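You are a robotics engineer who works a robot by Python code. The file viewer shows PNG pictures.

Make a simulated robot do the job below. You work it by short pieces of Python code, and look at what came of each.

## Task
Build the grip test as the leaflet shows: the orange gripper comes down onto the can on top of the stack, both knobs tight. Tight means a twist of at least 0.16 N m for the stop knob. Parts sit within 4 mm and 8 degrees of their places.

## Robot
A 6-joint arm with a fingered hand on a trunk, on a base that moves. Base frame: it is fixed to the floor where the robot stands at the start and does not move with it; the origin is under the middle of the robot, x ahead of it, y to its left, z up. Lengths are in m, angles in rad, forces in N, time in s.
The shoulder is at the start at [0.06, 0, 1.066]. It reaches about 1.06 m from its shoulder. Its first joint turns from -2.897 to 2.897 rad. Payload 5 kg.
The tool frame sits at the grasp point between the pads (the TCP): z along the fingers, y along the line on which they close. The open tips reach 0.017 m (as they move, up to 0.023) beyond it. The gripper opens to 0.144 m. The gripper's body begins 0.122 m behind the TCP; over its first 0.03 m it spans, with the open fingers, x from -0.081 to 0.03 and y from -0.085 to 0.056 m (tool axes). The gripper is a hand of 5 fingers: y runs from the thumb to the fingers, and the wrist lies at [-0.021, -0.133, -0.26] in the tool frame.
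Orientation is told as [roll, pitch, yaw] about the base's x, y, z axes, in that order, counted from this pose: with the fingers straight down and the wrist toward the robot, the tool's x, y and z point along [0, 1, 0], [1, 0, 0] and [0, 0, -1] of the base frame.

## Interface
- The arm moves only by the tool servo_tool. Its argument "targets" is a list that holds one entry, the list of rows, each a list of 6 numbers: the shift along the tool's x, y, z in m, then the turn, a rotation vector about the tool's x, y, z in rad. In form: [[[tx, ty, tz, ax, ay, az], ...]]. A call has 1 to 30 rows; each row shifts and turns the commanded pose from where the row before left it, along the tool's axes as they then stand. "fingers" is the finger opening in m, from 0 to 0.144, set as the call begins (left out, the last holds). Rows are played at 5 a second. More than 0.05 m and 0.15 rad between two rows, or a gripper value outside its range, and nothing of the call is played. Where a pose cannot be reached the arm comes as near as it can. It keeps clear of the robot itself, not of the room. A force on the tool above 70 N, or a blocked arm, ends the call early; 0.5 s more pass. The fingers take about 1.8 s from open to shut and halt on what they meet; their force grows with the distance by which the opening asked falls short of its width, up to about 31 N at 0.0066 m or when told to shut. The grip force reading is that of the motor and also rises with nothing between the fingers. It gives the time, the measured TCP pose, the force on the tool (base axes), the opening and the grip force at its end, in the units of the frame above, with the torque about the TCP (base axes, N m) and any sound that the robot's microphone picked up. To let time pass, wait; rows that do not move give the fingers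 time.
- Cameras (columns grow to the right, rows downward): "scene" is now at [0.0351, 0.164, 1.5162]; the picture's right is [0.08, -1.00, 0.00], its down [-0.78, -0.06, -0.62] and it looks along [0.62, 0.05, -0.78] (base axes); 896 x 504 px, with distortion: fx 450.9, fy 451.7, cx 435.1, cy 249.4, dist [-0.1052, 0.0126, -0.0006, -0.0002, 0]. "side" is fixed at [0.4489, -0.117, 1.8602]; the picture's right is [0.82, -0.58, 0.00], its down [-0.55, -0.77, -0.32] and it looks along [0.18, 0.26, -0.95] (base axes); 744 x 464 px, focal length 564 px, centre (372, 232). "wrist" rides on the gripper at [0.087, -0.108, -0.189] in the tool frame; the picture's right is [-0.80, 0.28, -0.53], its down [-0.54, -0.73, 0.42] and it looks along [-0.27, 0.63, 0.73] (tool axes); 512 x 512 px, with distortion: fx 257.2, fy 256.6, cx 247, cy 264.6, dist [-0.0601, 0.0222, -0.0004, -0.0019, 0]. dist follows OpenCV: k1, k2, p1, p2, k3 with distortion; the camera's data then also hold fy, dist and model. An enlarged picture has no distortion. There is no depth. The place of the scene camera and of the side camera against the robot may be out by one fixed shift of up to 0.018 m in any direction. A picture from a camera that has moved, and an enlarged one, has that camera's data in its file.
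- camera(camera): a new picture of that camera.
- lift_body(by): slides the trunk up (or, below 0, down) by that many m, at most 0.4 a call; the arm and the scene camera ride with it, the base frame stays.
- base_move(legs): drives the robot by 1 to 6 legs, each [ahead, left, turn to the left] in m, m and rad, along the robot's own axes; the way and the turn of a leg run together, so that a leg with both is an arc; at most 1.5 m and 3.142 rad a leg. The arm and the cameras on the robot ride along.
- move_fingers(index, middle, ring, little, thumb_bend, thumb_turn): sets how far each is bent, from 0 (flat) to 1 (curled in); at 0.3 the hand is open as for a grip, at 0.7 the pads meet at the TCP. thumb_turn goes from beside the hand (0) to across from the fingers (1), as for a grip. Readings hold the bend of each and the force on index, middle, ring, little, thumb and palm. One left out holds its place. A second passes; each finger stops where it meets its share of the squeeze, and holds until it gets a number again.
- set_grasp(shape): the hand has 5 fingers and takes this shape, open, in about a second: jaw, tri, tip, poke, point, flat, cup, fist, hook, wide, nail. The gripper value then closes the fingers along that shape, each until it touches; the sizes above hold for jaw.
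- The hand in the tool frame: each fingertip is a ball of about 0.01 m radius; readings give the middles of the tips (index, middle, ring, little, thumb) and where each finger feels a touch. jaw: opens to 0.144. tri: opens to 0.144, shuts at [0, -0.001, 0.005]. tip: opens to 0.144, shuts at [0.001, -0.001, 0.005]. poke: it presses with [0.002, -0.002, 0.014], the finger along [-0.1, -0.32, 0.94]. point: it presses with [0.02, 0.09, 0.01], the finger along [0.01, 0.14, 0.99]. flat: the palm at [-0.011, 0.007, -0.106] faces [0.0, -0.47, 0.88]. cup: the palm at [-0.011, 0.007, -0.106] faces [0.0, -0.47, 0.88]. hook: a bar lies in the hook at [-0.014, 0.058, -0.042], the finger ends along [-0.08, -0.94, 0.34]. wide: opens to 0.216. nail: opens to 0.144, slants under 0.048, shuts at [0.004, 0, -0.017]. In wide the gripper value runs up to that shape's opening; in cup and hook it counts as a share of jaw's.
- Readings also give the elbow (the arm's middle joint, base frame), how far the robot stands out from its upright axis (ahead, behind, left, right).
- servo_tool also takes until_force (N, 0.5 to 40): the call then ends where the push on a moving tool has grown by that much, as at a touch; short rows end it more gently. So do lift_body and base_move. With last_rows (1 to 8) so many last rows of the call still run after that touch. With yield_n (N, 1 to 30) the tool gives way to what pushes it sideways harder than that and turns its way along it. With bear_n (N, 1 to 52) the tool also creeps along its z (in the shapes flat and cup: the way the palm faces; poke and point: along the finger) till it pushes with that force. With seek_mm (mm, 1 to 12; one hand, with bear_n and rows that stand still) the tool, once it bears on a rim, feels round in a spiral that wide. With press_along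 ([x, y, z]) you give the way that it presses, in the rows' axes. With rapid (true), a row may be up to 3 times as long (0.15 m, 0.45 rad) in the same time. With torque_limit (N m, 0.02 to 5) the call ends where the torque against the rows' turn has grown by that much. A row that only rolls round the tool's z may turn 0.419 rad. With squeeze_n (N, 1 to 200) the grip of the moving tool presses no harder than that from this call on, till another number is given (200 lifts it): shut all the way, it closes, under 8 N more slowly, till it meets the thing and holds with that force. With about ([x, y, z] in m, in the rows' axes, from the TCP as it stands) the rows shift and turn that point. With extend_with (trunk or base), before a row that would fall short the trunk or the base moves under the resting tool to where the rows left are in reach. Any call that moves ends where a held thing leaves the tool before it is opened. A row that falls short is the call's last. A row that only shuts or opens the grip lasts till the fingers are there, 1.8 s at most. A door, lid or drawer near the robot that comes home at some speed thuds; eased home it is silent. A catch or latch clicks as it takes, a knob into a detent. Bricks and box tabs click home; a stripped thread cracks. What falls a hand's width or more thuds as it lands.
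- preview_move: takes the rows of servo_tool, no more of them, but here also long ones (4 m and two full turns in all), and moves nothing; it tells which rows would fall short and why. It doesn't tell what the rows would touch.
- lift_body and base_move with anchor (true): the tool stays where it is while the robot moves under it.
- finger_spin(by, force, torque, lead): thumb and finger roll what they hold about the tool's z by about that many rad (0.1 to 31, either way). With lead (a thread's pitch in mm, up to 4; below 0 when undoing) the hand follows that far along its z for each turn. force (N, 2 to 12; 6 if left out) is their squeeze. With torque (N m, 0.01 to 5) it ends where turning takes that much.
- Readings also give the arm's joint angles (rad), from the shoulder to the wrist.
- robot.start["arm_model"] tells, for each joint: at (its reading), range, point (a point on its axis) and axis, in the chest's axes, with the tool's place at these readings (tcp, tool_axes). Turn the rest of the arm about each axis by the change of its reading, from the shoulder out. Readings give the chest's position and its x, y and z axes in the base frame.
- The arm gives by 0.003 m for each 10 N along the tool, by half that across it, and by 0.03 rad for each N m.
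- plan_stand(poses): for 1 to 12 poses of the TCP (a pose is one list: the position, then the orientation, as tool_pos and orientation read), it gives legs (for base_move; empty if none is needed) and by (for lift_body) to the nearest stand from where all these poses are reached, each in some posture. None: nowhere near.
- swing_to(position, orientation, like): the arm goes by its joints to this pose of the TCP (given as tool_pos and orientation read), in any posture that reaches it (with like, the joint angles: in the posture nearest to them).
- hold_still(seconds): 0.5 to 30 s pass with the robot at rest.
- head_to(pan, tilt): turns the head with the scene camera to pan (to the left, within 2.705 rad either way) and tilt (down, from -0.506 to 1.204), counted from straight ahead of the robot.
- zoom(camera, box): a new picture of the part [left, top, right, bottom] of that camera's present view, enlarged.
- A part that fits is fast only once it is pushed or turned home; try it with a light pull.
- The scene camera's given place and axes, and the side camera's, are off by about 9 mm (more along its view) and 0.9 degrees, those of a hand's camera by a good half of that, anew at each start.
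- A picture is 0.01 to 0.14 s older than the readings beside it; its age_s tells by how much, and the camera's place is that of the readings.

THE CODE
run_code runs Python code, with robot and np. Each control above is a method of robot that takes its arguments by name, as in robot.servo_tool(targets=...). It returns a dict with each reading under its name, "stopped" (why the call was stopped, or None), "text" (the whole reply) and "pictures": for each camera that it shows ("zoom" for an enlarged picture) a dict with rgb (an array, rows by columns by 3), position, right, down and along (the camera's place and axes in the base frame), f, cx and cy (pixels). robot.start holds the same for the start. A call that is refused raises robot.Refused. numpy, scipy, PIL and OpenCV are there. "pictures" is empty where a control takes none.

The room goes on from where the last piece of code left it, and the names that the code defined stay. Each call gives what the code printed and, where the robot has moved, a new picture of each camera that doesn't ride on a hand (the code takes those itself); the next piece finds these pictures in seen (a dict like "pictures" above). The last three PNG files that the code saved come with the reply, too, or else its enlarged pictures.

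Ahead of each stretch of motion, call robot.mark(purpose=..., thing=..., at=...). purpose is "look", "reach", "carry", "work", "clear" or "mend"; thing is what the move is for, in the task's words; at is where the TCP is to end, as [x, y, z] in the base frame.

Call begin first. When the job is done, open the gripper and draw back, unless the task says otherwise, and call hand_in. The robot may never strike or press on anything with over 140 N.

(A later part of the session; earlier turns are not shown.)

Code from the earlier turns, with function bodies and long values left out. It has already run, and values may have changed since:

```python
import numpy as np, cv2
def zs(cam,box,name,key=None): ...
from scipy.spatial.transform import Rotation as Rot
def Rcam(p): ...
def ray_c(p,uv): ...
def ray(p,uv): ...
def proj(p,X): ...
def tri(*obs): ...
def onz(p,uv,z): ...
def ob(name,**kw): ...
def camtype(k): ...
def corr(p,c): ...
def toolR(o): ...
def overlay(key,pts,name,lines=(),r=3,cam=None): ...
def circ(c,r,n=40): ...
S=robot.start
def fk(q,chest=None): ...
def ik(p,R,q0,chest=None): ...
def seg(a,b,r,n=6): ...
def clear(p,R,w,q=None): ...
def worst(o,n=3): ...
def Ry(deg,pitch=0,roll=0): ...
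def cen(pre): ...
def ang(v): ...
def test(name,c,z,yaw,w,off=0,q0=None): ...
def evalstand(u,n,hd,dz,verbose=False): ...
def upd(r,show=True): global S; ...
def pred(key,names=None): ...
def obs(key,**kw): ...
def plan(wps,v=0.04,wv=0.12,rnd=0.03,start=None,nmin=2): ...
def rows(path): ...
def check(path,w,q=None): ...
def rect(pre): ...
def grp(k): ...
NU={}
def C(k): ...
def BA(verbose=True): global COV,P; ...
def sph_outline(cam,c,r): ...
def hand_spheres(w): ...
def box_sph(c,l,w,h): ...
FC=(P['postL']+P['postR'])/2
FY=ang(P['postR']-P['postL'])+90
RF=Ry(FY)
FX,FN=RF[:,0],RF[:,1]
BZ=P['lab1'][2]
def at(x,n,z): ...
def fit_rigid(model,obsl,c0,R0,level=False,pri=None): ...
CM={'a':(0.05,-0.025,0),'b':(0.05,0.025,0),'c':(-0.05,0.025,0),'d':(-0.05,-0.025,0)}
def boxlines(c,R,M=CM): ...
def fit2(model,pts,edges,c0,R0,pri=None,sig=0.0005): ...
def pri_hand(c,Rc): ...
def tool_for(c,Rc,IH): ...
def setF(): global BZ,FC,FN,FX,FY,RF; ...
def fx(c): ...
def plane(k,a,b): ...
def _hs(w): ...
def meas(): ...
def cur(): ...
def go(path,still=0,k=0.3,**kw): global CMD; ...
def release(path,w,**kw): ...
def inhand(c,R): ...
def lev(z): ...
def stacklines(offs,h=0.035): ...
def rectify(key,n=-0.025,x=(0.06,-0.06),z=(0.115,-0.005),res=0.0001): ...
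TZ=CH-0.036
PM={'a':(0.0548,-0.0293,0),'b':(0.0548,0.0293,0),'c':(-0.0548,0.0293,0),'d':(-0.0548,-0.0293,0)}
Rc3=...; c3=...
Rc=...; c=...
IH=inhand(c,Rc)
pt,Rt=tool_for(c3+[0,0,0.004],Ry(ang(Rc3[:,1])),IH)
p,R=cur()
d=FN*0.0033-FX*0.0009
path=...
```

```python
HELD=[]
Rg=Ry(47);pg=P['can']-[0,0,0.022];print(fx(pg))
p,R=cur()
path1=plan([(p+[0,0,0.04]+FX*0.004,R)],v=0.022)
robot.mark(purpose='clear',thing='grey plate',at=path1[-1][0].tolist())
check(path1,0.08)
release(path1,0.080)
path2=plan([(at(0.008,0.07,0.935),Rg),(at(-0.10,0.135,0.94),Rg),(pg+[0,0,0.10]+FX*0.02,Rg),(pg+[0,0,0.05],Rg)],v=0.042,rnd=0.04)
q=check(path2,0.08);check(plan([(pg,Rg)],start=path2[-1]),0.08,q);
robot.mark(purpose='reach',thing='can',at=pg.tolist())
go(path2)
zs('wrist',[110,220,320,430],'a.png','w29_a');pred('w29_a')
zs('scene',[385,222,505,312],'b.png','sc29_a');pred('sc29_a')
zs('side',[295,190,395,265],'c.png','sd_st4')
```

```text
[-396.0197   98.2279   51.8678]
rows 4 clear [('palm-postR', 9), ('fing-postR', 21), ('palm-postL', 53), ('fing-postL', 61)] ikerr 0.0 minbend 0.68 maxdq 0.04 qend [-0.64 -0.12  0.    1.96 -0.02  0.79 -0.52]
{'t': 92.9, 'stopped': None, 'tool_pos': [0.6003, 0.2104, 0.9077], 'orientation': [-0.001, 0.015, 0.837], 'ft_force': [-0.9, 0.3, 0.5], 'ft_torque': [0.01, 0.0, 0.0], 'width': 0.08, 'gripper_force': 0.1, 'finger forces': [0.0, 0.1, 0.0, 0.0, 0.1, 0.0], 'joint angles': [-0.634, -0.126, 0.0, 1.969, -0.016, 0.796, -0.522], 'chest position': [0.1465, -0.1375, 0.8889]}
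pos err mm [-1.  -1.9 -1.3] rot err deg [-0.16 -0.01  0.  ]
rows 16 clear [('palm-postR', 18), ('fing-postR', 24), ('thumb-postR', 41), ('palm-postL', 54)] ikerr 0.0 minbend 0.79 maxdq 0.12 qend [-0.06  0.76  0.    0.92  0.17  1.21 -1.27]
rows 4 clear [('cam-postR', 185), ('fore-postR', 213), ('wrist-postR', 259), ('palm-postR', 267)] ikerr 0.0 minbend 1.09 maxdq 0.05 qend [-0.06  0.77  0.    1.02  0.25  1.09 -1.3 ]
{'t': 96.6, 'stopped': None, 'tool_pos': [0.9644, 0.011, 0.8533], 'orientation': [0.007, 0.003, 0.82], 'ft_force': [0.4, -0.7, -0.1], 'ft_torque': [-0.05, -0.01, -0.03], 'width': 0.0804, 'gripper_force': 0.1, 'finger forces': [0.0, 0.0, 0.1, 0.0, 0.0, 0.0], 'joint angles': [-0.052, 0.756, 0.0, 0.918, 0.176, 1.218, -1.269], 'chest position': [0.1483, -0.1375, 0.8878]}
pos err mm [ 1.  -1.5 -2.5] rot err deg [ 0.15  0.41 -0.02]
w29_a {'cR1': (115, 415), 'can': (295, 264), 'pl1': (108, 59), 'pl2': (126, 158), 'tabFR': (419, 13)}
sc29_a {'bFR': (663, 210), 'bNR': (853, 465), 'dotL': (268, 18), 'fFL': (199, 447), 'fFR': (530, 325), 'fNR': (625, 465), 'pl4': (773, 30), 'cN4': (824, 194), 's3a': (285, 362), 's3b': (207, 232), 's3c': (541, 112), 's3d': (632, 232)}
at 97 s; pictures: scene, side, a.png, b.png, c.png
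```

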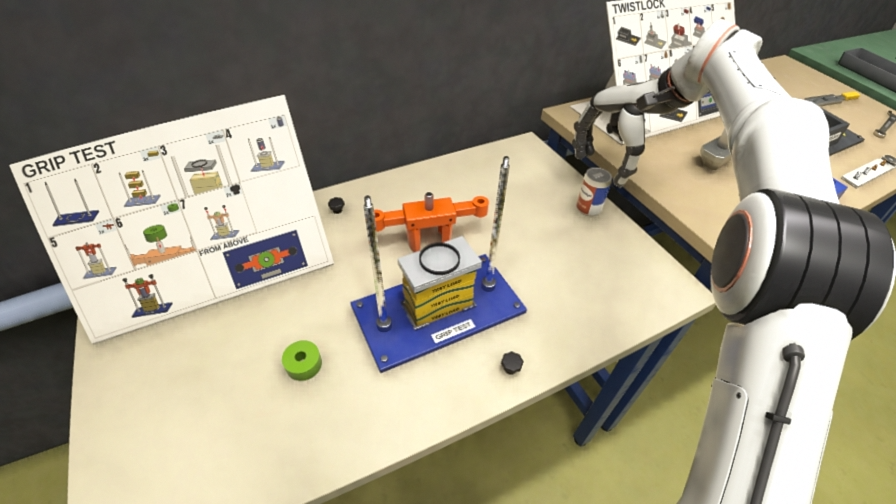

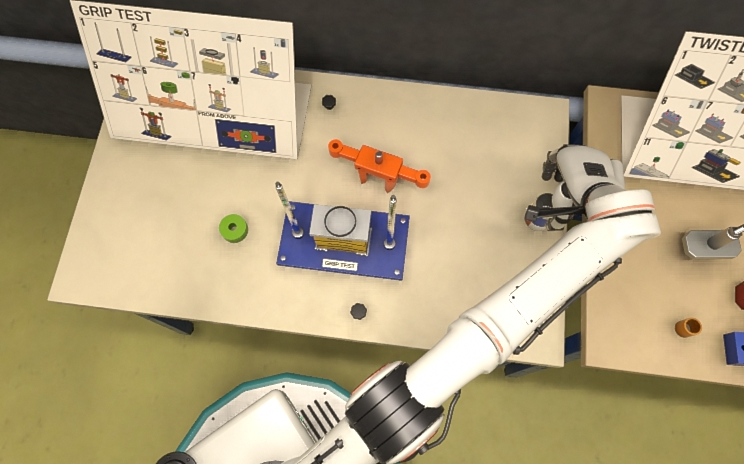

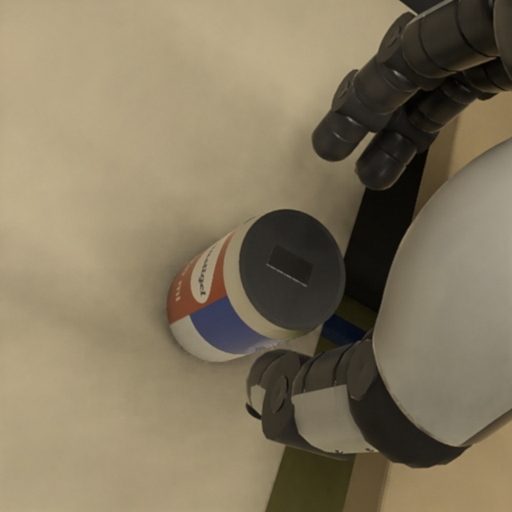

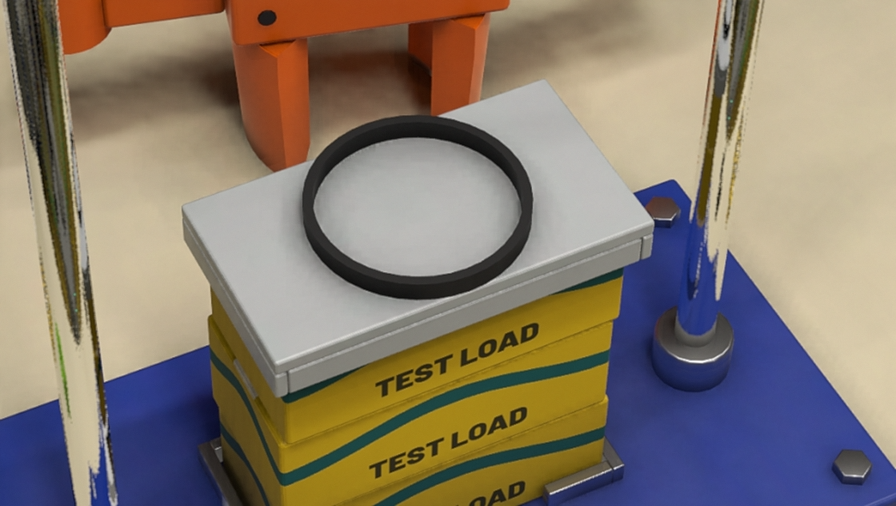

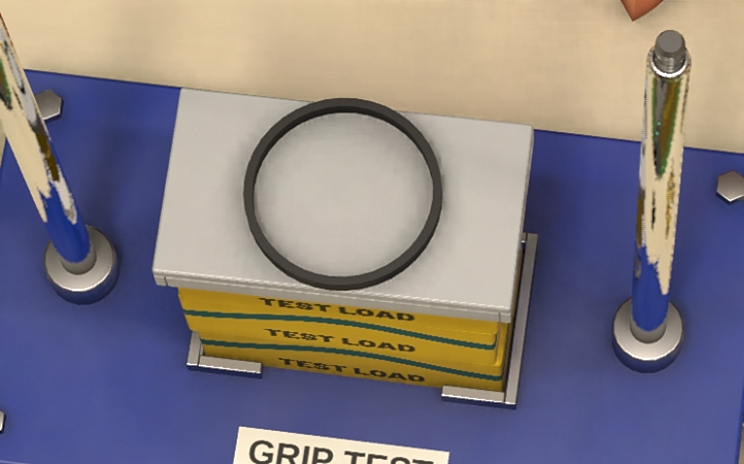

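```python
obs('sc29_a',bFR=(663,209),bNR=(852,465),dotL=(267,17),fFL=(199,446),fNR=(624,464))
obs('w29_a',can=(292,269))
BA(['can']);setF()
cPl,RPl=fit2(PM,[('a','sd_st4',(152,271)),('b','sd_st4',(180,88)),('c','sd_st4',(533,125)),('d','sd_st4',(513,309)),('a','sc29_a',(274,364)),('b','sc29_a',(181,207)),('c','sc29_a',(543,79)),('d','sc29_a',(654,221))],[],at(0,0,BZ+0.112),RF)
print(fx(cPl),np.degrees(Rot.from_matrix(RF.T@RPl).as_rotvec()))
zr=cPl[2]+0.005
for uv in ((244,193),(254,193),(433,193),(442,193),(343,98),(343,107),(343,275),(343,284)): print(uv,fx(onz(C('sd_st4'),uv,zr)).round(1))
o,d1=ray(C('sc25_a'),(747,270));print('can r',np.linalg.norm(np.cross(P['can']-o,[0,0,1.])@d1)/np.linalg.norm(d1[:2]))
cw=onz(C('w29_a'),(292,269),P['can'][2]);pm,_=meas();print(cw-P['can'],pm-cur()[0])
pg=(cw+P['can'])/2-[0,0,0.022]
go(plan([(pg,Rg)],v=0.02),fingers=0.072,until_force=5)
upd(robot.servo_tool(targets=[[[0]*6]],fingers=0.036,squeeze_n=18));print(S['fingertips'],S.get('touch'),S.get('mean force'))
zs('wrist',[110,220,320,430],'a.png','w30_a')
zs('scene',[550,150,650,230],'b.png','sc30_a');
```

```text
cost 96.55447738384476 n 278
{'scene': array([ 0.0064, -0.0039, -0.0012, -0.0063,  0.0061, -0.0007]), 'side': array([ 0.0033, -0.004 , -0.0008,  0.    , -0.0045,  0.0038]), 'wrist': array([ 0.0014, -0.0035, -0.0061,  0.0099,  0.0006,  0.0015])}
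wrist sd [0.0008 0.0008 0.0009 0.0017 0.0015 0.0017]
big [('cR4', 'sd_right', np.float64(2.8)), ('cM4', 'w0_right', np.float64(3.0)), ('cM3', 'sc1_right', np.float64(2.5)), ('cR4', 'sc4_cM', np.float64(3.1))]
can [0.9631 0.0119 0.8277] [0.0008 0.0006 0.0012]
FC [0.606  0.2085 1.0168] 47.24136420927411 0.7540464424738389
fit rms 0.68 sd mm [0.3 0.3 0.6] deg [0.6 0.5 0.2]
[  0.0005  -1.2227 111.5392] [-0.5375  0.7829 -1.2594]
(244, 193) [ 29.6  -5.5 116.5]
(254, 193) [ 26.6  -5.1 116.5]
(433, 193) [-26.9   1.6 116.5]
(442, 193) [-29.6   1.9 116.5]
(343, 98) [  4.4  28.6 116.5]
(343, 107) [  4.   25.7 116.5]
(343, 275) [ -3.7 -27.5 116.5]
(343, 284) [ -4.2 -30.3 116.5]
can r 0.027175663246185464
[-0.0006 -0.0004  0.    ] [ 0.0007 -0.001  -0.0018]
{'t': 99.1, 'stopped': None, 'tool_pos': [0.9633, 0.0117, 0.8039], 'orientation': [0.007, 0.003, 0.82], 'ft_force': [0.5, -0.3, 0.8], 'ft_torque': [0.0, -0.01, -0.02], 'width': 0.0713, 'gripper_force': 0.1, 'finger forces': [0.0, 0.0, 0.0, 0.1, 0.0, 0.0], 'joint angles': [-0.054, 0.763, 0.0, 1.028, 0.253, 1.094, -1.299], 'chest position': [0.1483, -0.1375, 0.8878]}
pos err mm [ 0.5  0.  -1.8] rot err deg [ 0.15  0.41 -0.02]
{'t': 101.2, 'stopped': None, 'tool_pos': [0.9631, 0.0118, 0.8037], 'orientation': [0.005, 0.004, 0.82], 'ft_force': [0.1, -0.3, 0.3], 'ft_torque': [-0.01, 0.02, -0.01], 'width': 0.0425, 'gripper_force': 17.4, 'finger forces': [7.3, 7.5, 0.0, 0.0, 16.4, 0.0], 'joint angles': [-0.054, 0.761, 0.0, 1.031, 0.255, 1.093, -1.299], 'chest position': [0.1484, -0.1375, 0.8878]}
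[[0.013, 0.0299, 0.0056], [-0.0127, 0.0308, 0.0049], [-0.0348, -0.0083, -0.0923], [-0.0521, -0.0083, -0.0997], [0.0, -0.0323, 0.0036]] [[0.0083, 0.0235, 0.0058], [-0.0085, 0.024, 0.0048], None, None, [-0.001, -0.0256, 0.0038]] [-0.04, -0.13, 0.21]
at 101 s; pictures: scene, side, a.png, b.png
```

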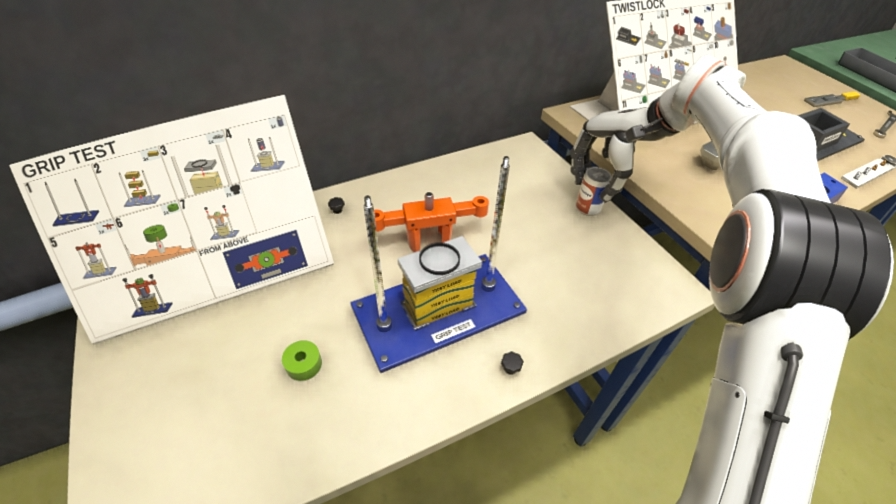

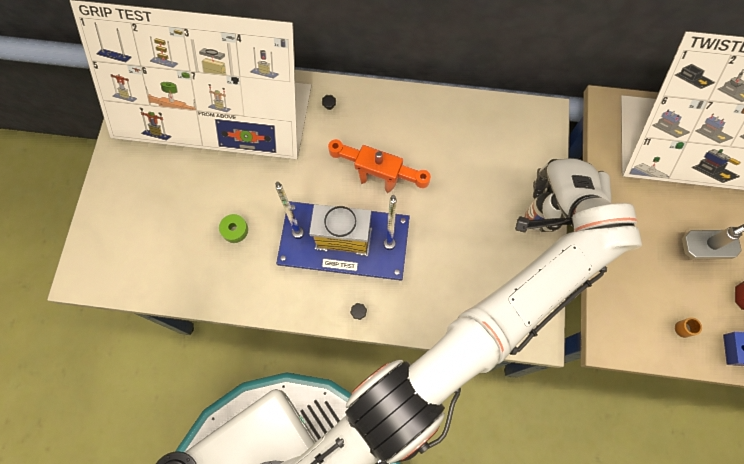

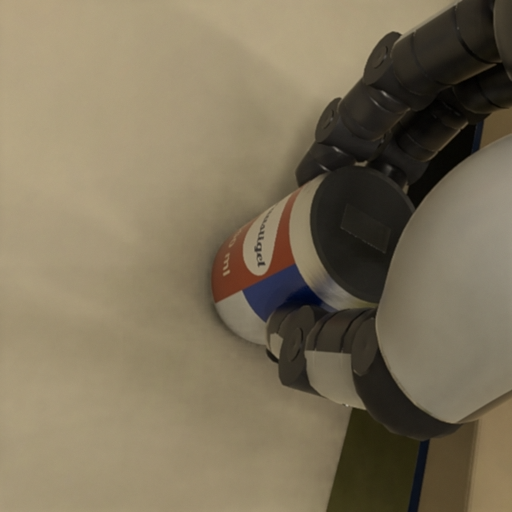

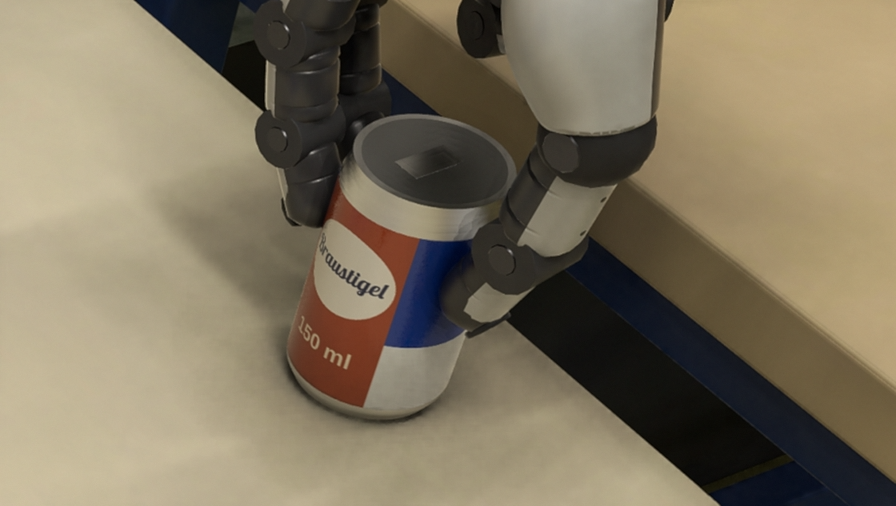

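```python
CANH=P['can'][2]-TZ;print(CANH)
p,R=cur();cc=np.r_[(p+R@[0,-0.0003,0])[:2],P['can'][2]]
IH=inhand(cc,Ry(47))
HELD=[np.r_[IH[0]+[0,0,z],0.027] for z in (0.02,0.04,0.065)]
pt,Rt=tool_for(cPl+[0,0,CANH+0.005+0.008],Ry(47),IH)
path=plan([(p+[0,0,0.07]+FX*0.01,R),(at(-0.24,0.12,0.945),R),(at(-0.09,0.115,0.97),Rt),(at(0.004,0.06,0.968),Rt),(pt+[0,0,0.008]+FN*0.008,Rt),(pt,Rt)],v=0.032,rnd=0.04)
check(path,0.045);print([worst(clear(a,b,0.045),1)[0] for a,b in path]);print([fx(a+[0,0,-0.065]).round() for a,b in path[-8:]])
robot.mark(purpose='carry',thing='can',at=(pt-[0,0,0.013]).tolist())
go(path);print(S['fingertips'],S.get('touch'))
zs('wrist',[110,220,320,430],'a.png','w31_a');pred('w31_a')
zs('scene',[385,200,505,290],'b.png','sc31_a');pred('sc31_a')
```

```text
0.08785862344876105
in hand mm [  0.   -0.3 -22.5] deg [-0.05 -0.12 -0.01]
rows 20 clear [('fing-postR', 18), ('palm-postR', 33), ('thumb-postR', 33), ('held-postL', 61)] ikerr 0.0 minbend 0.88 maxdq 0.09 qend [-0.63 -0.14  0.    1.91 -0.06  0.88 -0.51]
[('cam-postR', 185), ('cam-postR', 184), ('cam-postR', 182), ('cam-postR', 179), ('cam-postR', 167), ('cam-postR', 147), ('cam-postR', 131), ('cam-postR', 120), ('cam-postR', 115), ('cam-postR', 112), ('thumb-postR', 89), ('thumb-postR', 65), ('thumb-postR', 47), ('thumb-postR', 37), ('thumb-postR', 33), ('thumb-postR', 40), ('fing-postR', 51), ('fing-postR', 39), ('fing-postR', 24), ('fing-postR', 20), ('fing-postR', 18)]
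[array([-96., 113., 149.]), array([-67., 101., 150.]), array([-40.,  86., 150.]), array([-14.,  69., 149.]), array([  0.,  46., 144.]), array([  1.,  21., 136.]), array([  0.,   5., 128.]), array([ -0.,  -1., 125.])]
{'t': 106.0, 'stopped': None, 'tool_pos': [0.6042, 0.2083, 0.9439], 'orientation': [0.005, 0.004, 0.82], 'ft_force': [0.4, 1.1, -1.4], 'ft_torque': [0.0, 0.02, -0.02], 'width': 0.0415, 'gripper_force': 17.9, 'finger forces': [9.0, 8.9, 0.0, 0.1, 15.7, 0.0], 'joint angles': [-0.623, -0.145, 0.0, 1.908, -0.051, 0.878, -0.518], 'chest position': [0.1468, -0.1377, 0.8888]}
pos err mm [-1.1  0.5 -0. ] rot err deg [-0.02  0.24 -0.01]
[[0.0113, 0.0306, 0.0059], [-0.0127, 0.0308, 0.0049], [-0.0354, -0.006, -0.0928], [-0.0519, -0.0076, -0.1014], [0.0, -0.0323, 0.0036]] [[0.0077, 0.024, 0.0062], [-0.0098, 0.0234, 0.0046], None, None, [-0.0016, -0.0246, 0.0036]]
w31_a {'bFL': (49, 159), 'bFR': (348, 327), 'bNR': (298, 502), 'cL2': (11, 51), 'dotL': (307, 138), 'dotR': (376, 205), 'eyeL': (271, 49), 'eyeR': (460, 234), 'fFL': (118, 243), 'fFR': (265, 322), 'fNL': (65, 335), 'fNR': (231, 415), 'lab1': (78, 382), 'lab2': (187, 433), 'lab3': (175, 462), 'lab4': (61, 412), 'leafBR': (119, 38), 'pin': (394, 125), 'pl3': (467, 374), 'pl4': (441, 300), 'postL': (189, 1), 'shL': (172, 27), 'cN1': (452, 398), 'cN4': (396, 389), 's3a': (123, 300), 's3b': (172, 206), 's3c': (336, 297), 's3d': (309, 392)}
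sc31_a {'bFR': (665, 333), 'dotL': (270, 140), 'dotR': (483, 112), 'eyeL': (62, 84), 'eyeR': (651, 7), 'fFR': (533, 447), 'pl4': (775, 153), 'shL': (24, 30), 'cN4': (826, 317), 's3a': (288, 484), 's3b': (210, 353), 's3c': (544, 235), 's3d': (635, 354)}
at 106 s; pictures: scene, side, a.png, b.png
```

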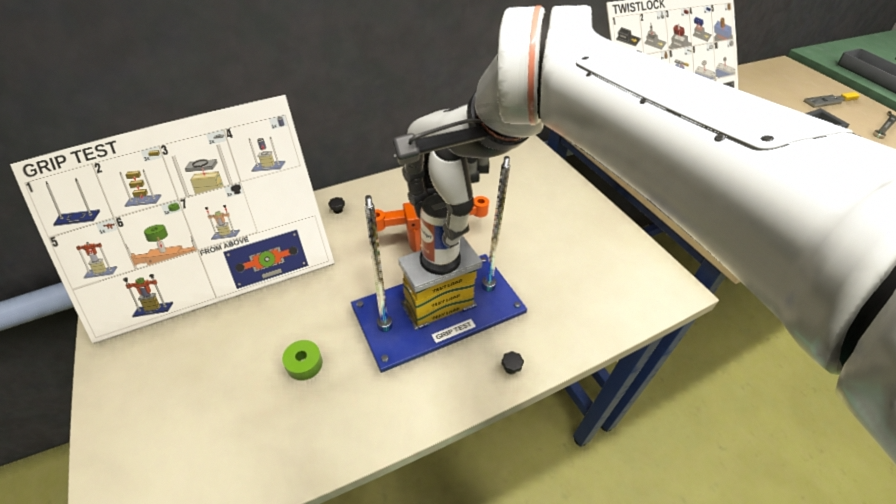

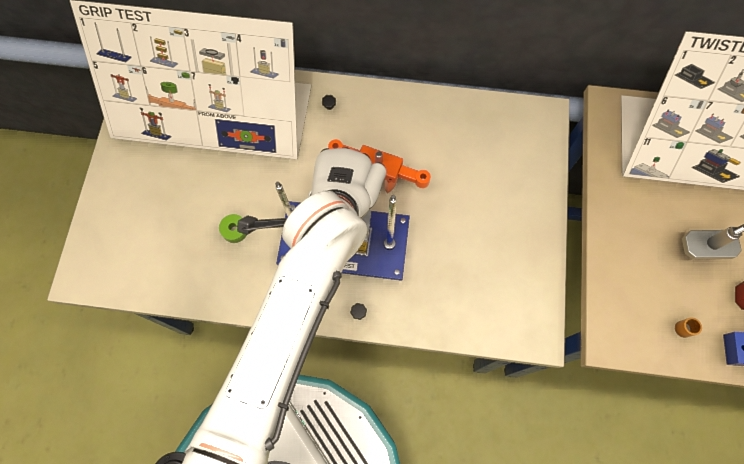

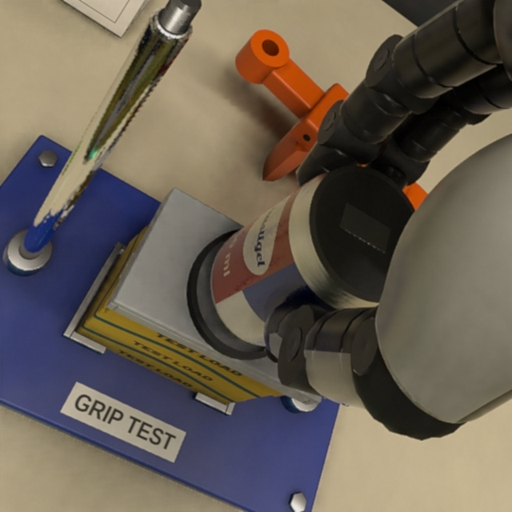

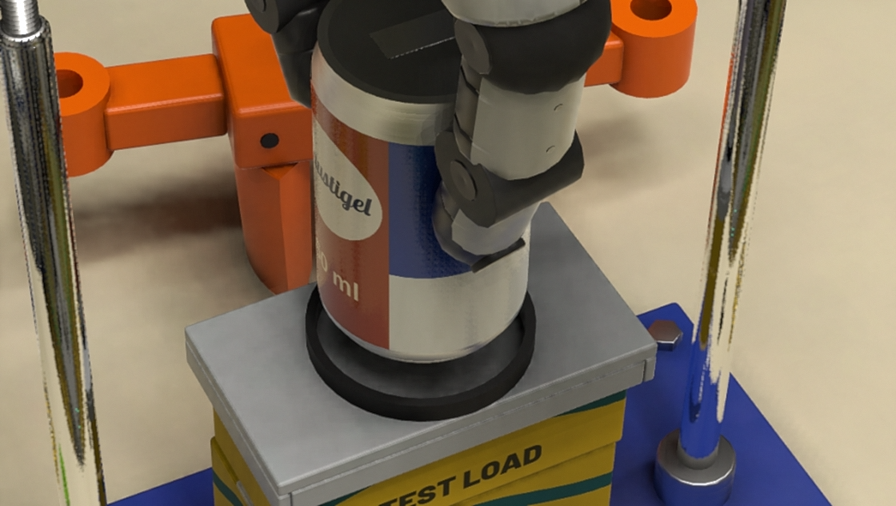

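```python
obs('w31_a',bFL=(48,158),bNR=(298,502),fFL=(117,242),fNL=(64,334),lab1=(77,382),lab2=(186,433),lab3=(174,462),lab4=(60,412),eyeL=(270,47),dotL=(307,137),shL=(171,26))
obs('sc31_a',bFR=(665,332),dotL=(269,140),eyeR=(651,7),shL=(23,28))
BA([]);setF()
def circ3(c,R,r,n=60):
    a=np.linspace(0,2*np.pi,n);return c+np.outer(np.cos(a),R[:,0])*r+np.outer(np.sin(a),R[:,1])*r
p,R=cur();c,Rc=p+R@IH[0],R@IH[1];print(fx(c+Rc[:,2]*CANH))
zs('wrist',[165,275,275,385],'a.png','w31_b');NU['w31']
L=[circ3(c+Rc[:,2]*(CANH-0.006),Rc,0.026),circ3(c,Rc,0.0235),circ3(cPl+[0,0,0.005],RF,0.0298),circ3(cPl+[0,0,0.005],RF,0.027)]
overlay('w31_b',[],'a.png',L);overlay('sc31_a',[],'b.png',L)
```

```text
cost 98.31671885771308 n 293
{'scene': array([ 0.0065, -0.0037, -0.0016, -0.0062,  0.0058, -0.0007]), 'side': array([ 0.0034, -0.0039, -0.0012,  0.0002, -0.0047,  0.0037]), 'wrist': array([ 0.0014, -0.0035, -0.0061,  0.0097,  0.0005,  0.0014])}
wrist sd [0.0007 0.0007 0.0009 0.0016 0.0014 0.0016]
big [('cR4', 'sd_right', np.float64(2.8)), ('cM4', 'w0_right', np.float64(3.0)), ('cM3', 'sc1_right', np.float64(2.6)), ('cR4', 'sc4_cM', np.float64(3.2))]
FC [0.6059 0.2085 1.0169] 47.244229228060114 0.7540828754526673
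[  0.3395  -1.3396 124.5017]
at 106 s; pictures: a.png, b.png
```

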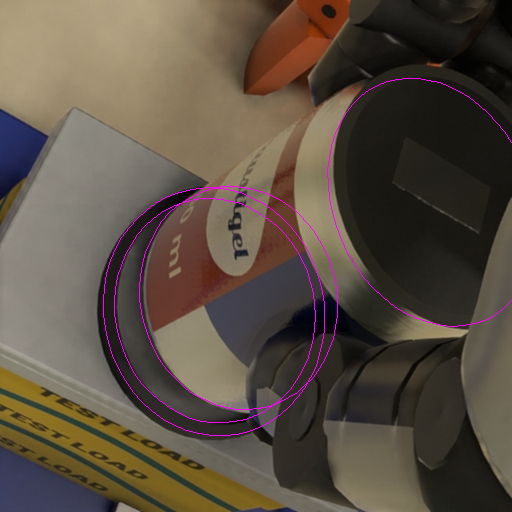

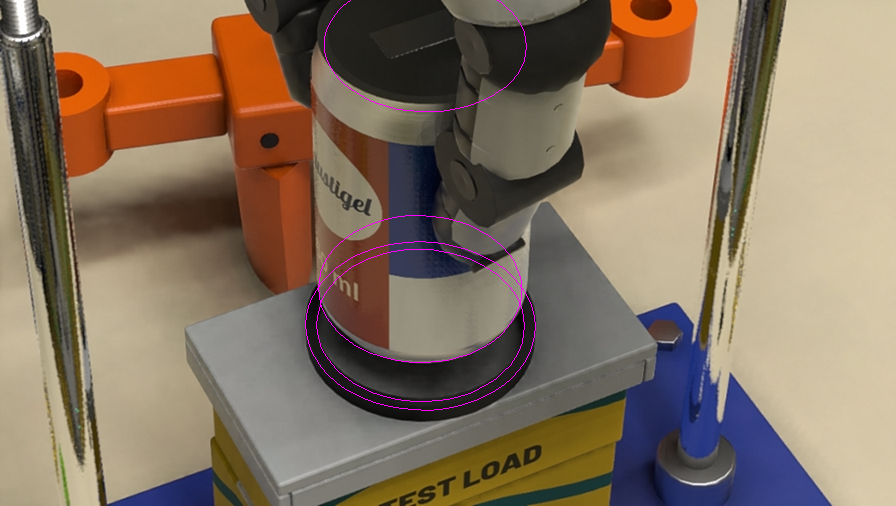

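```python
pt,Rt=tool_for(cPl+[0,0,CANH]-FN*0.0008+FX*0.0005,Ry(47),IH)
path=plan([(pt+[0,0,0.010],Rt),(pt-[0,0,0.005],Rt)],v=0.0035,rnd=0.001)
go(path,until_force=3);print('dz to expected',(S['tool_pos'][2]-pt[2])*1000)
zs('wrist',[165,275,275,385],'a.png','w32_b')
zs('scene',[385,200,505,290],'b.png','sc32_a');
```

```text
{'t': 108.1, 'stopped': "stopped in row 8: the force on the tool changed by as much as was asked; the commanded pose now lies on the row's line, as far along as the tool got", 'tool_pos': [0.6058, 0.2078, 0.9298], 'orientation': [0.005, 0.002, 0.82], 'ft_force': [0.9, 0.4, -1.0], 'ft_torque': [0.05, 0.0, 0.0], 'width': 0.0415, 'gripper_force': 18.1, 'finger forces': [9.3, 9.0, 0.0, 0.0, 15.7, 0.0], 'joint angles': [-0.62, -0.141, 0.0, 1.941, -0.026, 0.833, -0.52], 'chest position': [0.1468, -0.1377, 0.8888]}
pos err mm [1.4 0.2 3.9] rot err deg [ 0.07  0.16 -0.01]
dz to expected -1.10453923230025
at 108 s; pictures: scene, side, a.png, b.png
```

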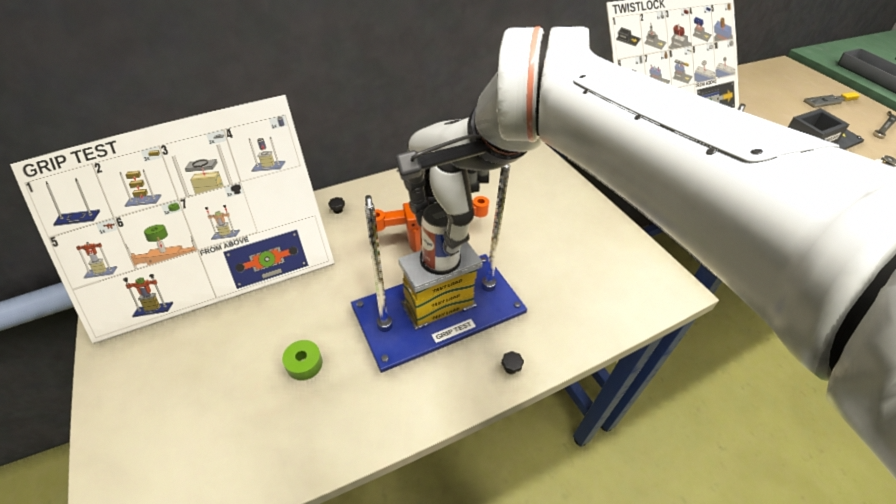

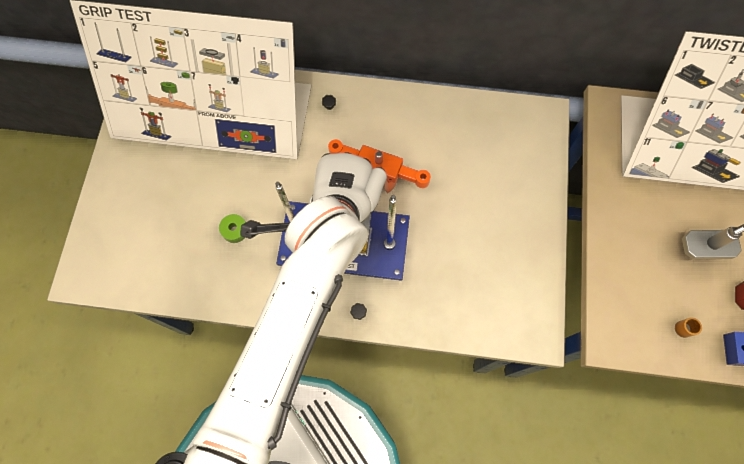

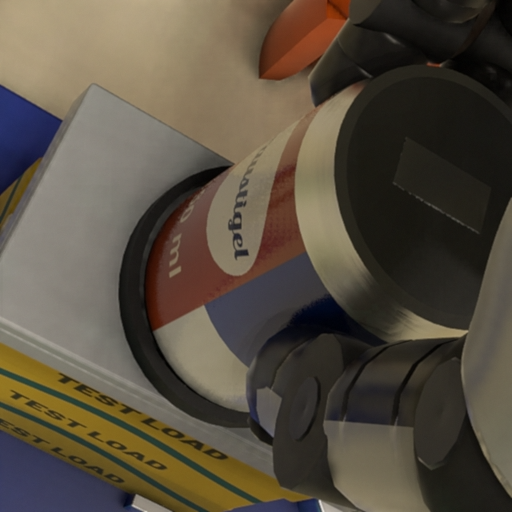

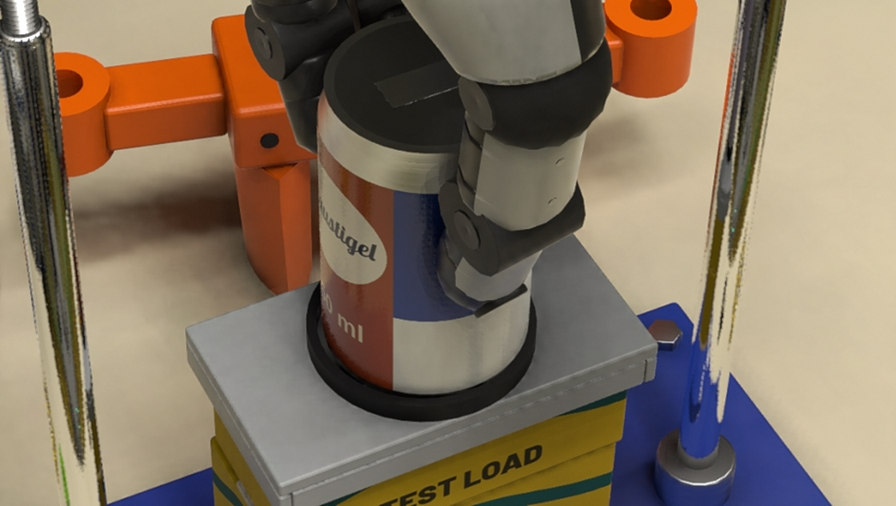

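```python
G={}
for n,a_,b_ in (('fl',(279,81),(225,258)),('fr',(499,155),(429,233)),('nr',(458,266),(453,299)),('nl',(233,187),(238,329)),('nlb',(234,212),(240,370)),('nrb',(455,289),(452,346)),('jL',(271,296),(284,473)),('jR',(411,346),(416,454))):
    G[n],e=tri((C('sd_grip'),a_),(C('sc1_grip'),b_));
gc=(P['eyeL']+P['eyeR'])/2;GY=ang(P['eyeR']-P['eyeL'])+90;RG=Ry(GY)
print(gc,GY,np.linalg.norm(P['eyeR']-P['eyeL']),np.linalg.norm(P['postR']-P['postL']))
for n,X in list(G.items())+[(k,P[k]) for k in ('pin','dotL','dotR','eyeL','eyeR')]: print(n,(RG.T@(X-gc)*1000).round(1))
ze=gc[2]
print('eye outer',np.linalg.norm(onz(C('sd_grip'),(90,87),ze)-onz(C('sd_grip'),(168,87),ze)),'hole',np.linalg.norm(onz(C('sd_grip'),(111,86),ze)-onz(C('sd_grip'),(146,86),ze)))
o,d=ray(C('sc1_grip'),(555,319));h=d[:2]/np.linalg.norm(d[:2]);t=((P['eyeR']-o)[:2]@h-0.0145)/np.linalg.norm(d[:2]);print('eye bottom',(o+d*t)[2]-ze)
zz=P['shR'][2];print('post d',np.linalg.norm(onz(C('sd_st4'),(647,62),zz)-onz(C('sd_st4'),(690,62),zz)),'stud',np.linalg.norm(onz(C('sd_st4'),(655,46),zz+0.013)-onz(C('sd_st4'),(685,46),zz+0.013)),P['shR'],P['postR'])
HELD=[]
for roll in (0,-4):
    Rg=Ry(GY,0,roll);pg=gc+[0,0,-0.004];q,e=ik(pg,Rg,[-0.64,0.35,0,1.6,-0.2,0.6,-0.05]);print(roll,q.round(2),worst(clear(pg,Rg,0.07,q),4))
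```

```text
[0.7476 0.2825 0.8277] 33.357970853359 0.1898881557365424 0.18930483355006758
fl [43.7 22.8  1.2]
fr [-44.5  23.1   1.3]
nr [-45.  -24.3  -0.8]
nl [ 44.5 -23.2   1.3]
nlb [ 44.9 -23.   24.4]
nrb [-44.9 -22.7  26.4]
jL [ 29.4 -26.4  86.2]
jR [-30.  -26.9  85.6]
pin [ -0.3   0.1 -31.4]
dotL [ 33.8 -23.8  13.3]
dotR [-34.1 -24.1  13.2]
eyeL [94.9 -0.  -0.1]
eyeR [-94.9   0.    0.1]
eye outer 0.02913652189861654 hole 0.013075595985389975
eye bottom -0.026879434672596236
post d 0.01136030404583717 stud 0.007817878284250308 [0.6754 0.1442 1.0041] [0.6754 0.1442 1.0169]
0 [-0.64  0.35  0.    1.62 -0.23  0.61 -0.05] [('wrist-postR', 13), ('fore-postR', 28), ('cam-postL', 39), ('palm-postR', 58)]
-4 [-0.67  0.35  0.    1.62 -0.38  0.63  0.06] [('wrist-postR', 26), ('cam-postL', 36), ('fore-postR', 42), ('palm-postR', 61)]
at 108 s; pictures: none, as the robot has not moved
```

```python
_clear=clear
OBST={}
def clear(p,R,w,q=None):
    out=_clear(p,R,w,q)
    H={k:np.c_[v[:,:3]@R.T+p,v[:,3]] for k,v in hand_spheres(w).items()}
    for n,(c,half,top) in OBST.items():
        for k,v in H.items():
            e=v[:,:3]-c;d=np.c_[np.maximum(np.abs(e@FX)-half[0],0),np.maximum(np.abs(e@FN)-half[1],0),np.maximum(v[:,2]-top,0)]
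            out[k+'-'+n]=(np.linalg.norm(d,axis=1)-v[:,3]).min()
    return out
p,R=cur()
path1=plan([(p+[0,0,0.055]+FX*0.002,R)],v=0.025)
robot.mark(purpose='clear',thing='can',at=path1[-1][0].tolist())
release(path1,0.076)
OBST={'can':(FC,(0.026,0.026),BZ+0.2),'stack':(FC,(0.055,0.03),BZ+0.117)}
Rg=Ry(GY,0,-4);pg=gc+[0,0,-0.0075]
path2=plan([(at(-0.01,0.10,0.995),Ry(42)),(pg+[0,0,0.11],Rg),(pg+[0,0,0.055],Rg)],v=0.04,rnd=0.035)
q=check(path2,0.076);check(plan([(pg,Rg)],start=path2[-1]),0.07,q);
robot.mark(purpose='reach',thing='orange gripper',at=pg.tolist())
go(path2)
zs('wrist',[60,170,320,430],'a.png','w33_a');pred('w33_a',['eyeL','dotL','dotR','pin','bFL'])
zs('scene',[355,185,525,312],'b.png','sc33_a');pred('sc33_a')
```

```text
{'t': 110.7, 'stopped': None, 'tool_pos': [0.6037, 0.209, 0.985], 'orientation': [0.005, 0.002, 0.82], 'ft_force': [0.5, 0.5, -0.5], 'ft_torque': [0.0, -0.02, 0.01], 'width': 0.0766, 'gripper_force': 0.1, 'finger forces': [0.0, 0.0, 0.0, 0.0, 0.0, 0.0], 'joint angles': [-0.625, -0.152, 0.0, 1.815, -0.101, 0.993, -0.527], 'chest position': [0.1467, -0.1378, 0.8888]}
pos err mm [-0.6 -0.2  0.2] rot err deg [0. 0. 0.]
rows 9 clear [('thumb-can', 16), ('fing-can', 20), ('fing-postR', 31), ('wrist-postR', 52)] ikerr 0.0 minbend 0.76 maxdq 0.12 qend [-0.67  0.32  0.    1.54 -0.38  0.76 -0.02]
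rows 4 clear [('wrist-postR', 25), ('wrist-can', 32), ('cam-postL', 36), ('fore-postR', 39)] ikerr 0.0 minbend 0.62 maxdq 0.05 qend [-0.67  0.36  0.    1.62 -0.38  0.62  0.06]
{'t': 113.0, 'stopped': None, 'tool_pos': [0.747, 0.2818, 0.8754], 'orientation': [-0.071, 0.001, 0.588], 'ft_force': [-1.2, -0.7, 0.1], 'ft_torque': [0.01, -0.03, 0.02], 'width': 0.0766, 'gripper_force': 0.0, 'finger forces': [0.0, 0.0, 0.0, 0.0, 0.1, 0.1], 'joint angles': [-0.674, 0.309, 0.0, 1.545, -0.377, 0.759, -0.028], 'chest position': [0.1472, -0.1374, 0.8888]}
pos err mm [-0.6 -0.7  0.2] rot err deg [-0.09  0.01  0.33]
w33_a {'eyeL': (162, 223), 'dotL': (233, 332), 'dotR': (335, 392), 'pin': (346, 307)}
sc33_a {'bFL': (130, 473), 'bFR': (622, 296), 'bNR': (756, 476), 'cM4': (864, 392), 'dotL': (342, 159), 'dotR': (493, 139), 'eyeL': (195, 120), 'eyeR': (612, 65), 'fFL': (294, 463), 'fFR': (528, 377), 'fNR': (595, 476), 'knobF': (36, 67), 'leafBR': (21, 321), 'pin': (407, 37), 'pl1': (770, 40), 'pl2': (879, 71), 'pl3': (815, 204), 'pl4': (699, 169), 'postL': (164, 49), 'shL': (168, 82), 'cN1': (809, 233), 'cN4': (735, 284), 's3a': (355, 403), 's3b': (300, 310), 's3c': (536, 226), 's3d': (600, 311)}
at 113 s; pictures: scene, side, a.png, b.png
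```

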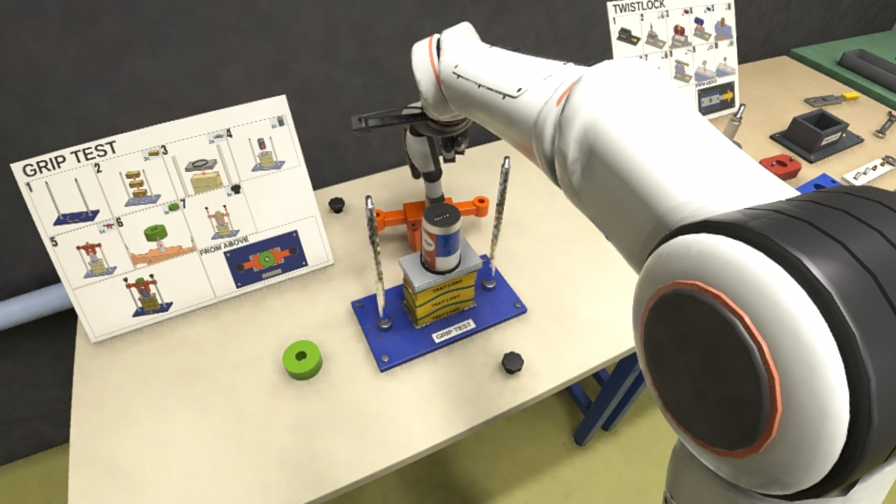

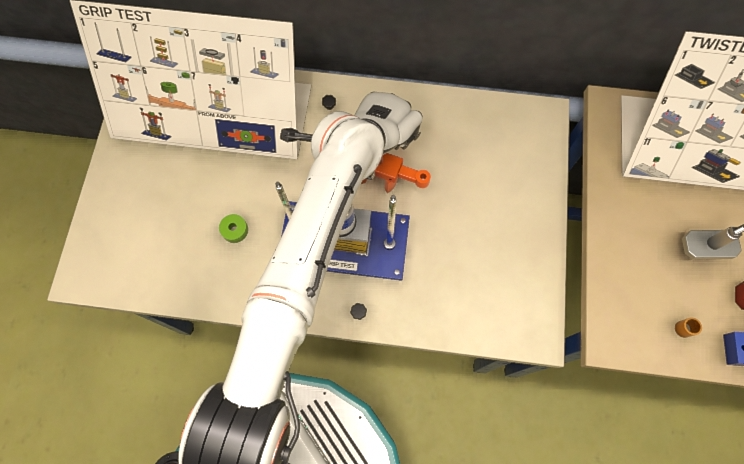

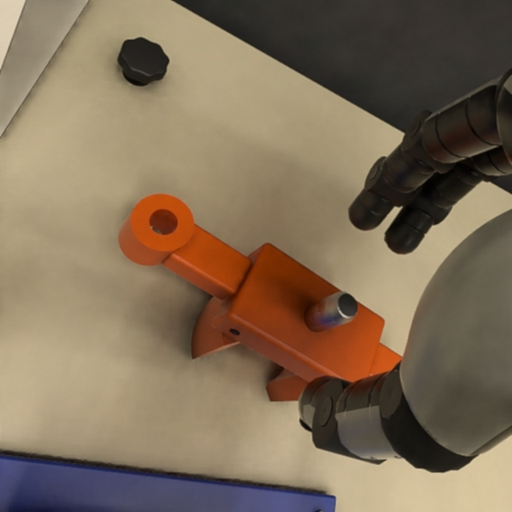

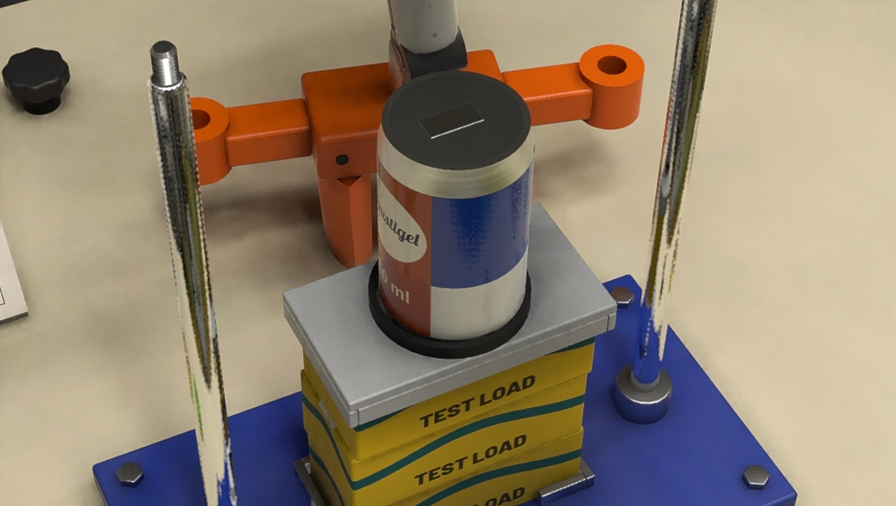

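```python
obs('w33_a',eyeL=(163,221),dotL=(234,332),pin=(346,305),knobF=(143,58))
obs('sc33_a',bFL=(130,473),bNR=(756,476),dotL=(342,159),eyeR=(612,65),postL=(163,47),knobF=(36,67))
print('can top',fx(onz(C('sc33_a'),(456,119),cPl[2]+0.0885)))
go(plan([(pg,Rg)],v=0.02),fingers=0.064,until_force=5)
upd(robot.servo_tool(targets=[[[0]*6]],fingers=0.033,squeeze_n=28));print(S['fingertips'],S.get('touch'),S.get('mean force'))
zs('wrist',[60,170,320,430],'a.png','w34_a')
p,R=cur()
robot.mark(purpose='carry',thing='orange gripper',at=at(0,0,0.975).tolist())
go(plan([(p+[0,0,0.02],R)],v=0.012),still=2);print(S['fingertips'],S.get('touch'),S.get('mean force'))
zs('wrist',[60,170,320,430],'b.png','w35_a')
zs('scene',[355,160,525,287],'c.png','sc35_a');
```

```text
can top [ -1.1702  -1.2935 200.0028]
{'t': 115.6, 'stopped': None, 'tool_pos': [0.7462, 0.2828, 0.8178], 'orientation': [-0.074, 0.001, 0.58], 'ft_force': [0.7, 0.2, 0.6], 'ft_torque': [0.01, -0.02, 0.0], 'width': 0.064, 'gripper_force': 0.0, 'finger forces': [0.0, 0.0, 0.0, 0.0, 0.0, 0.0], 'joint angles': [-0.677, 0.351, 0.0, 1.627, -0.387, 0.621, 0.073], 'chest position': [0.1473, -0.1373, 0.8888]}
pos err mm [-1.4  0.3 -2.4] rot err deg [-0.23 -0.08 -0.13]
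{'t': 117.3, 'stopped': None, 'tool_pos': [0.7462, 0.2827, 0.8176], 'orientation': [-0.074, 0.001, 0.58], 'ft_force': [-0.3, 0.3, 0.2], 'ft_torque': [-0.01, 0.0, 0.03], 'width': 0.0421, 'gripper_force': 28.0, 'finger forces': [13.5, 12.3, 0.0, 0.1, 25.9, 0.0], 'joint angles': [-0.677, 0.351, 0.0, 1.627, -0.389, 0.621, 0.073], 'chest position': [0.1473, -0.1373, 0.8888]}
[[0.0113, 0.031, 0.0044], [-0.0112, 0.0306, 0.0051], [-0.0349, -0.0091, -0.0902], [-0.0528, -0.0094, -0.0976], [-0.0006, -0.0324, 0.0044]] [[0.0118, 0.0237, 0.0051], [-0.0119, 0.0238, 0.0044], None, None, [-0.0001, -0.0236, 0.0039]] [0.07, 0.12, 0.03]
{'t': 118.6, 'stopped': None, 'tool_pos': [0.7475, 0.2827, 0.8384], 'orientation': [-0.074, 0.001, 0.58], 'ft_force': [-0.8, -0.2, -3.0], 'ft_torque': [0.01, 0.03, 0.04], 'width': 0.042, 'gripper_force': 28.6, 'finger forces': [13.4, 12.1, 0.1, 0.0, 25.3, 0.0], 'joint angles': [-0.677, 0.333, 0.0, 1.599, -0.386, 0.674, 0.04], 'chest position': [0.1473, -0.1364, 0.8878]}
pos err mm [ 0.4  0.1 -1.1] rot err deg [-0.16 -0.06 -0.09]
[[0.0113, 0.031, 0.0044], [-0.0112, 0.0306, 0.0051], [-0.0352, -0.0075, -0.0935], [-0.0519, -0.0084, -0.1], [-0.0006, -0.0324, 0.0044]] [[0.012, 0.0234, 0.0064], [-0.0119, 0.0237, 0.0049], None, None, [0.0002, -0.0242, 0.0043]] [0.25, -0.03, -3.71]
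at 119 s; pictures: scene, side, a.png, b.png, c.png
```

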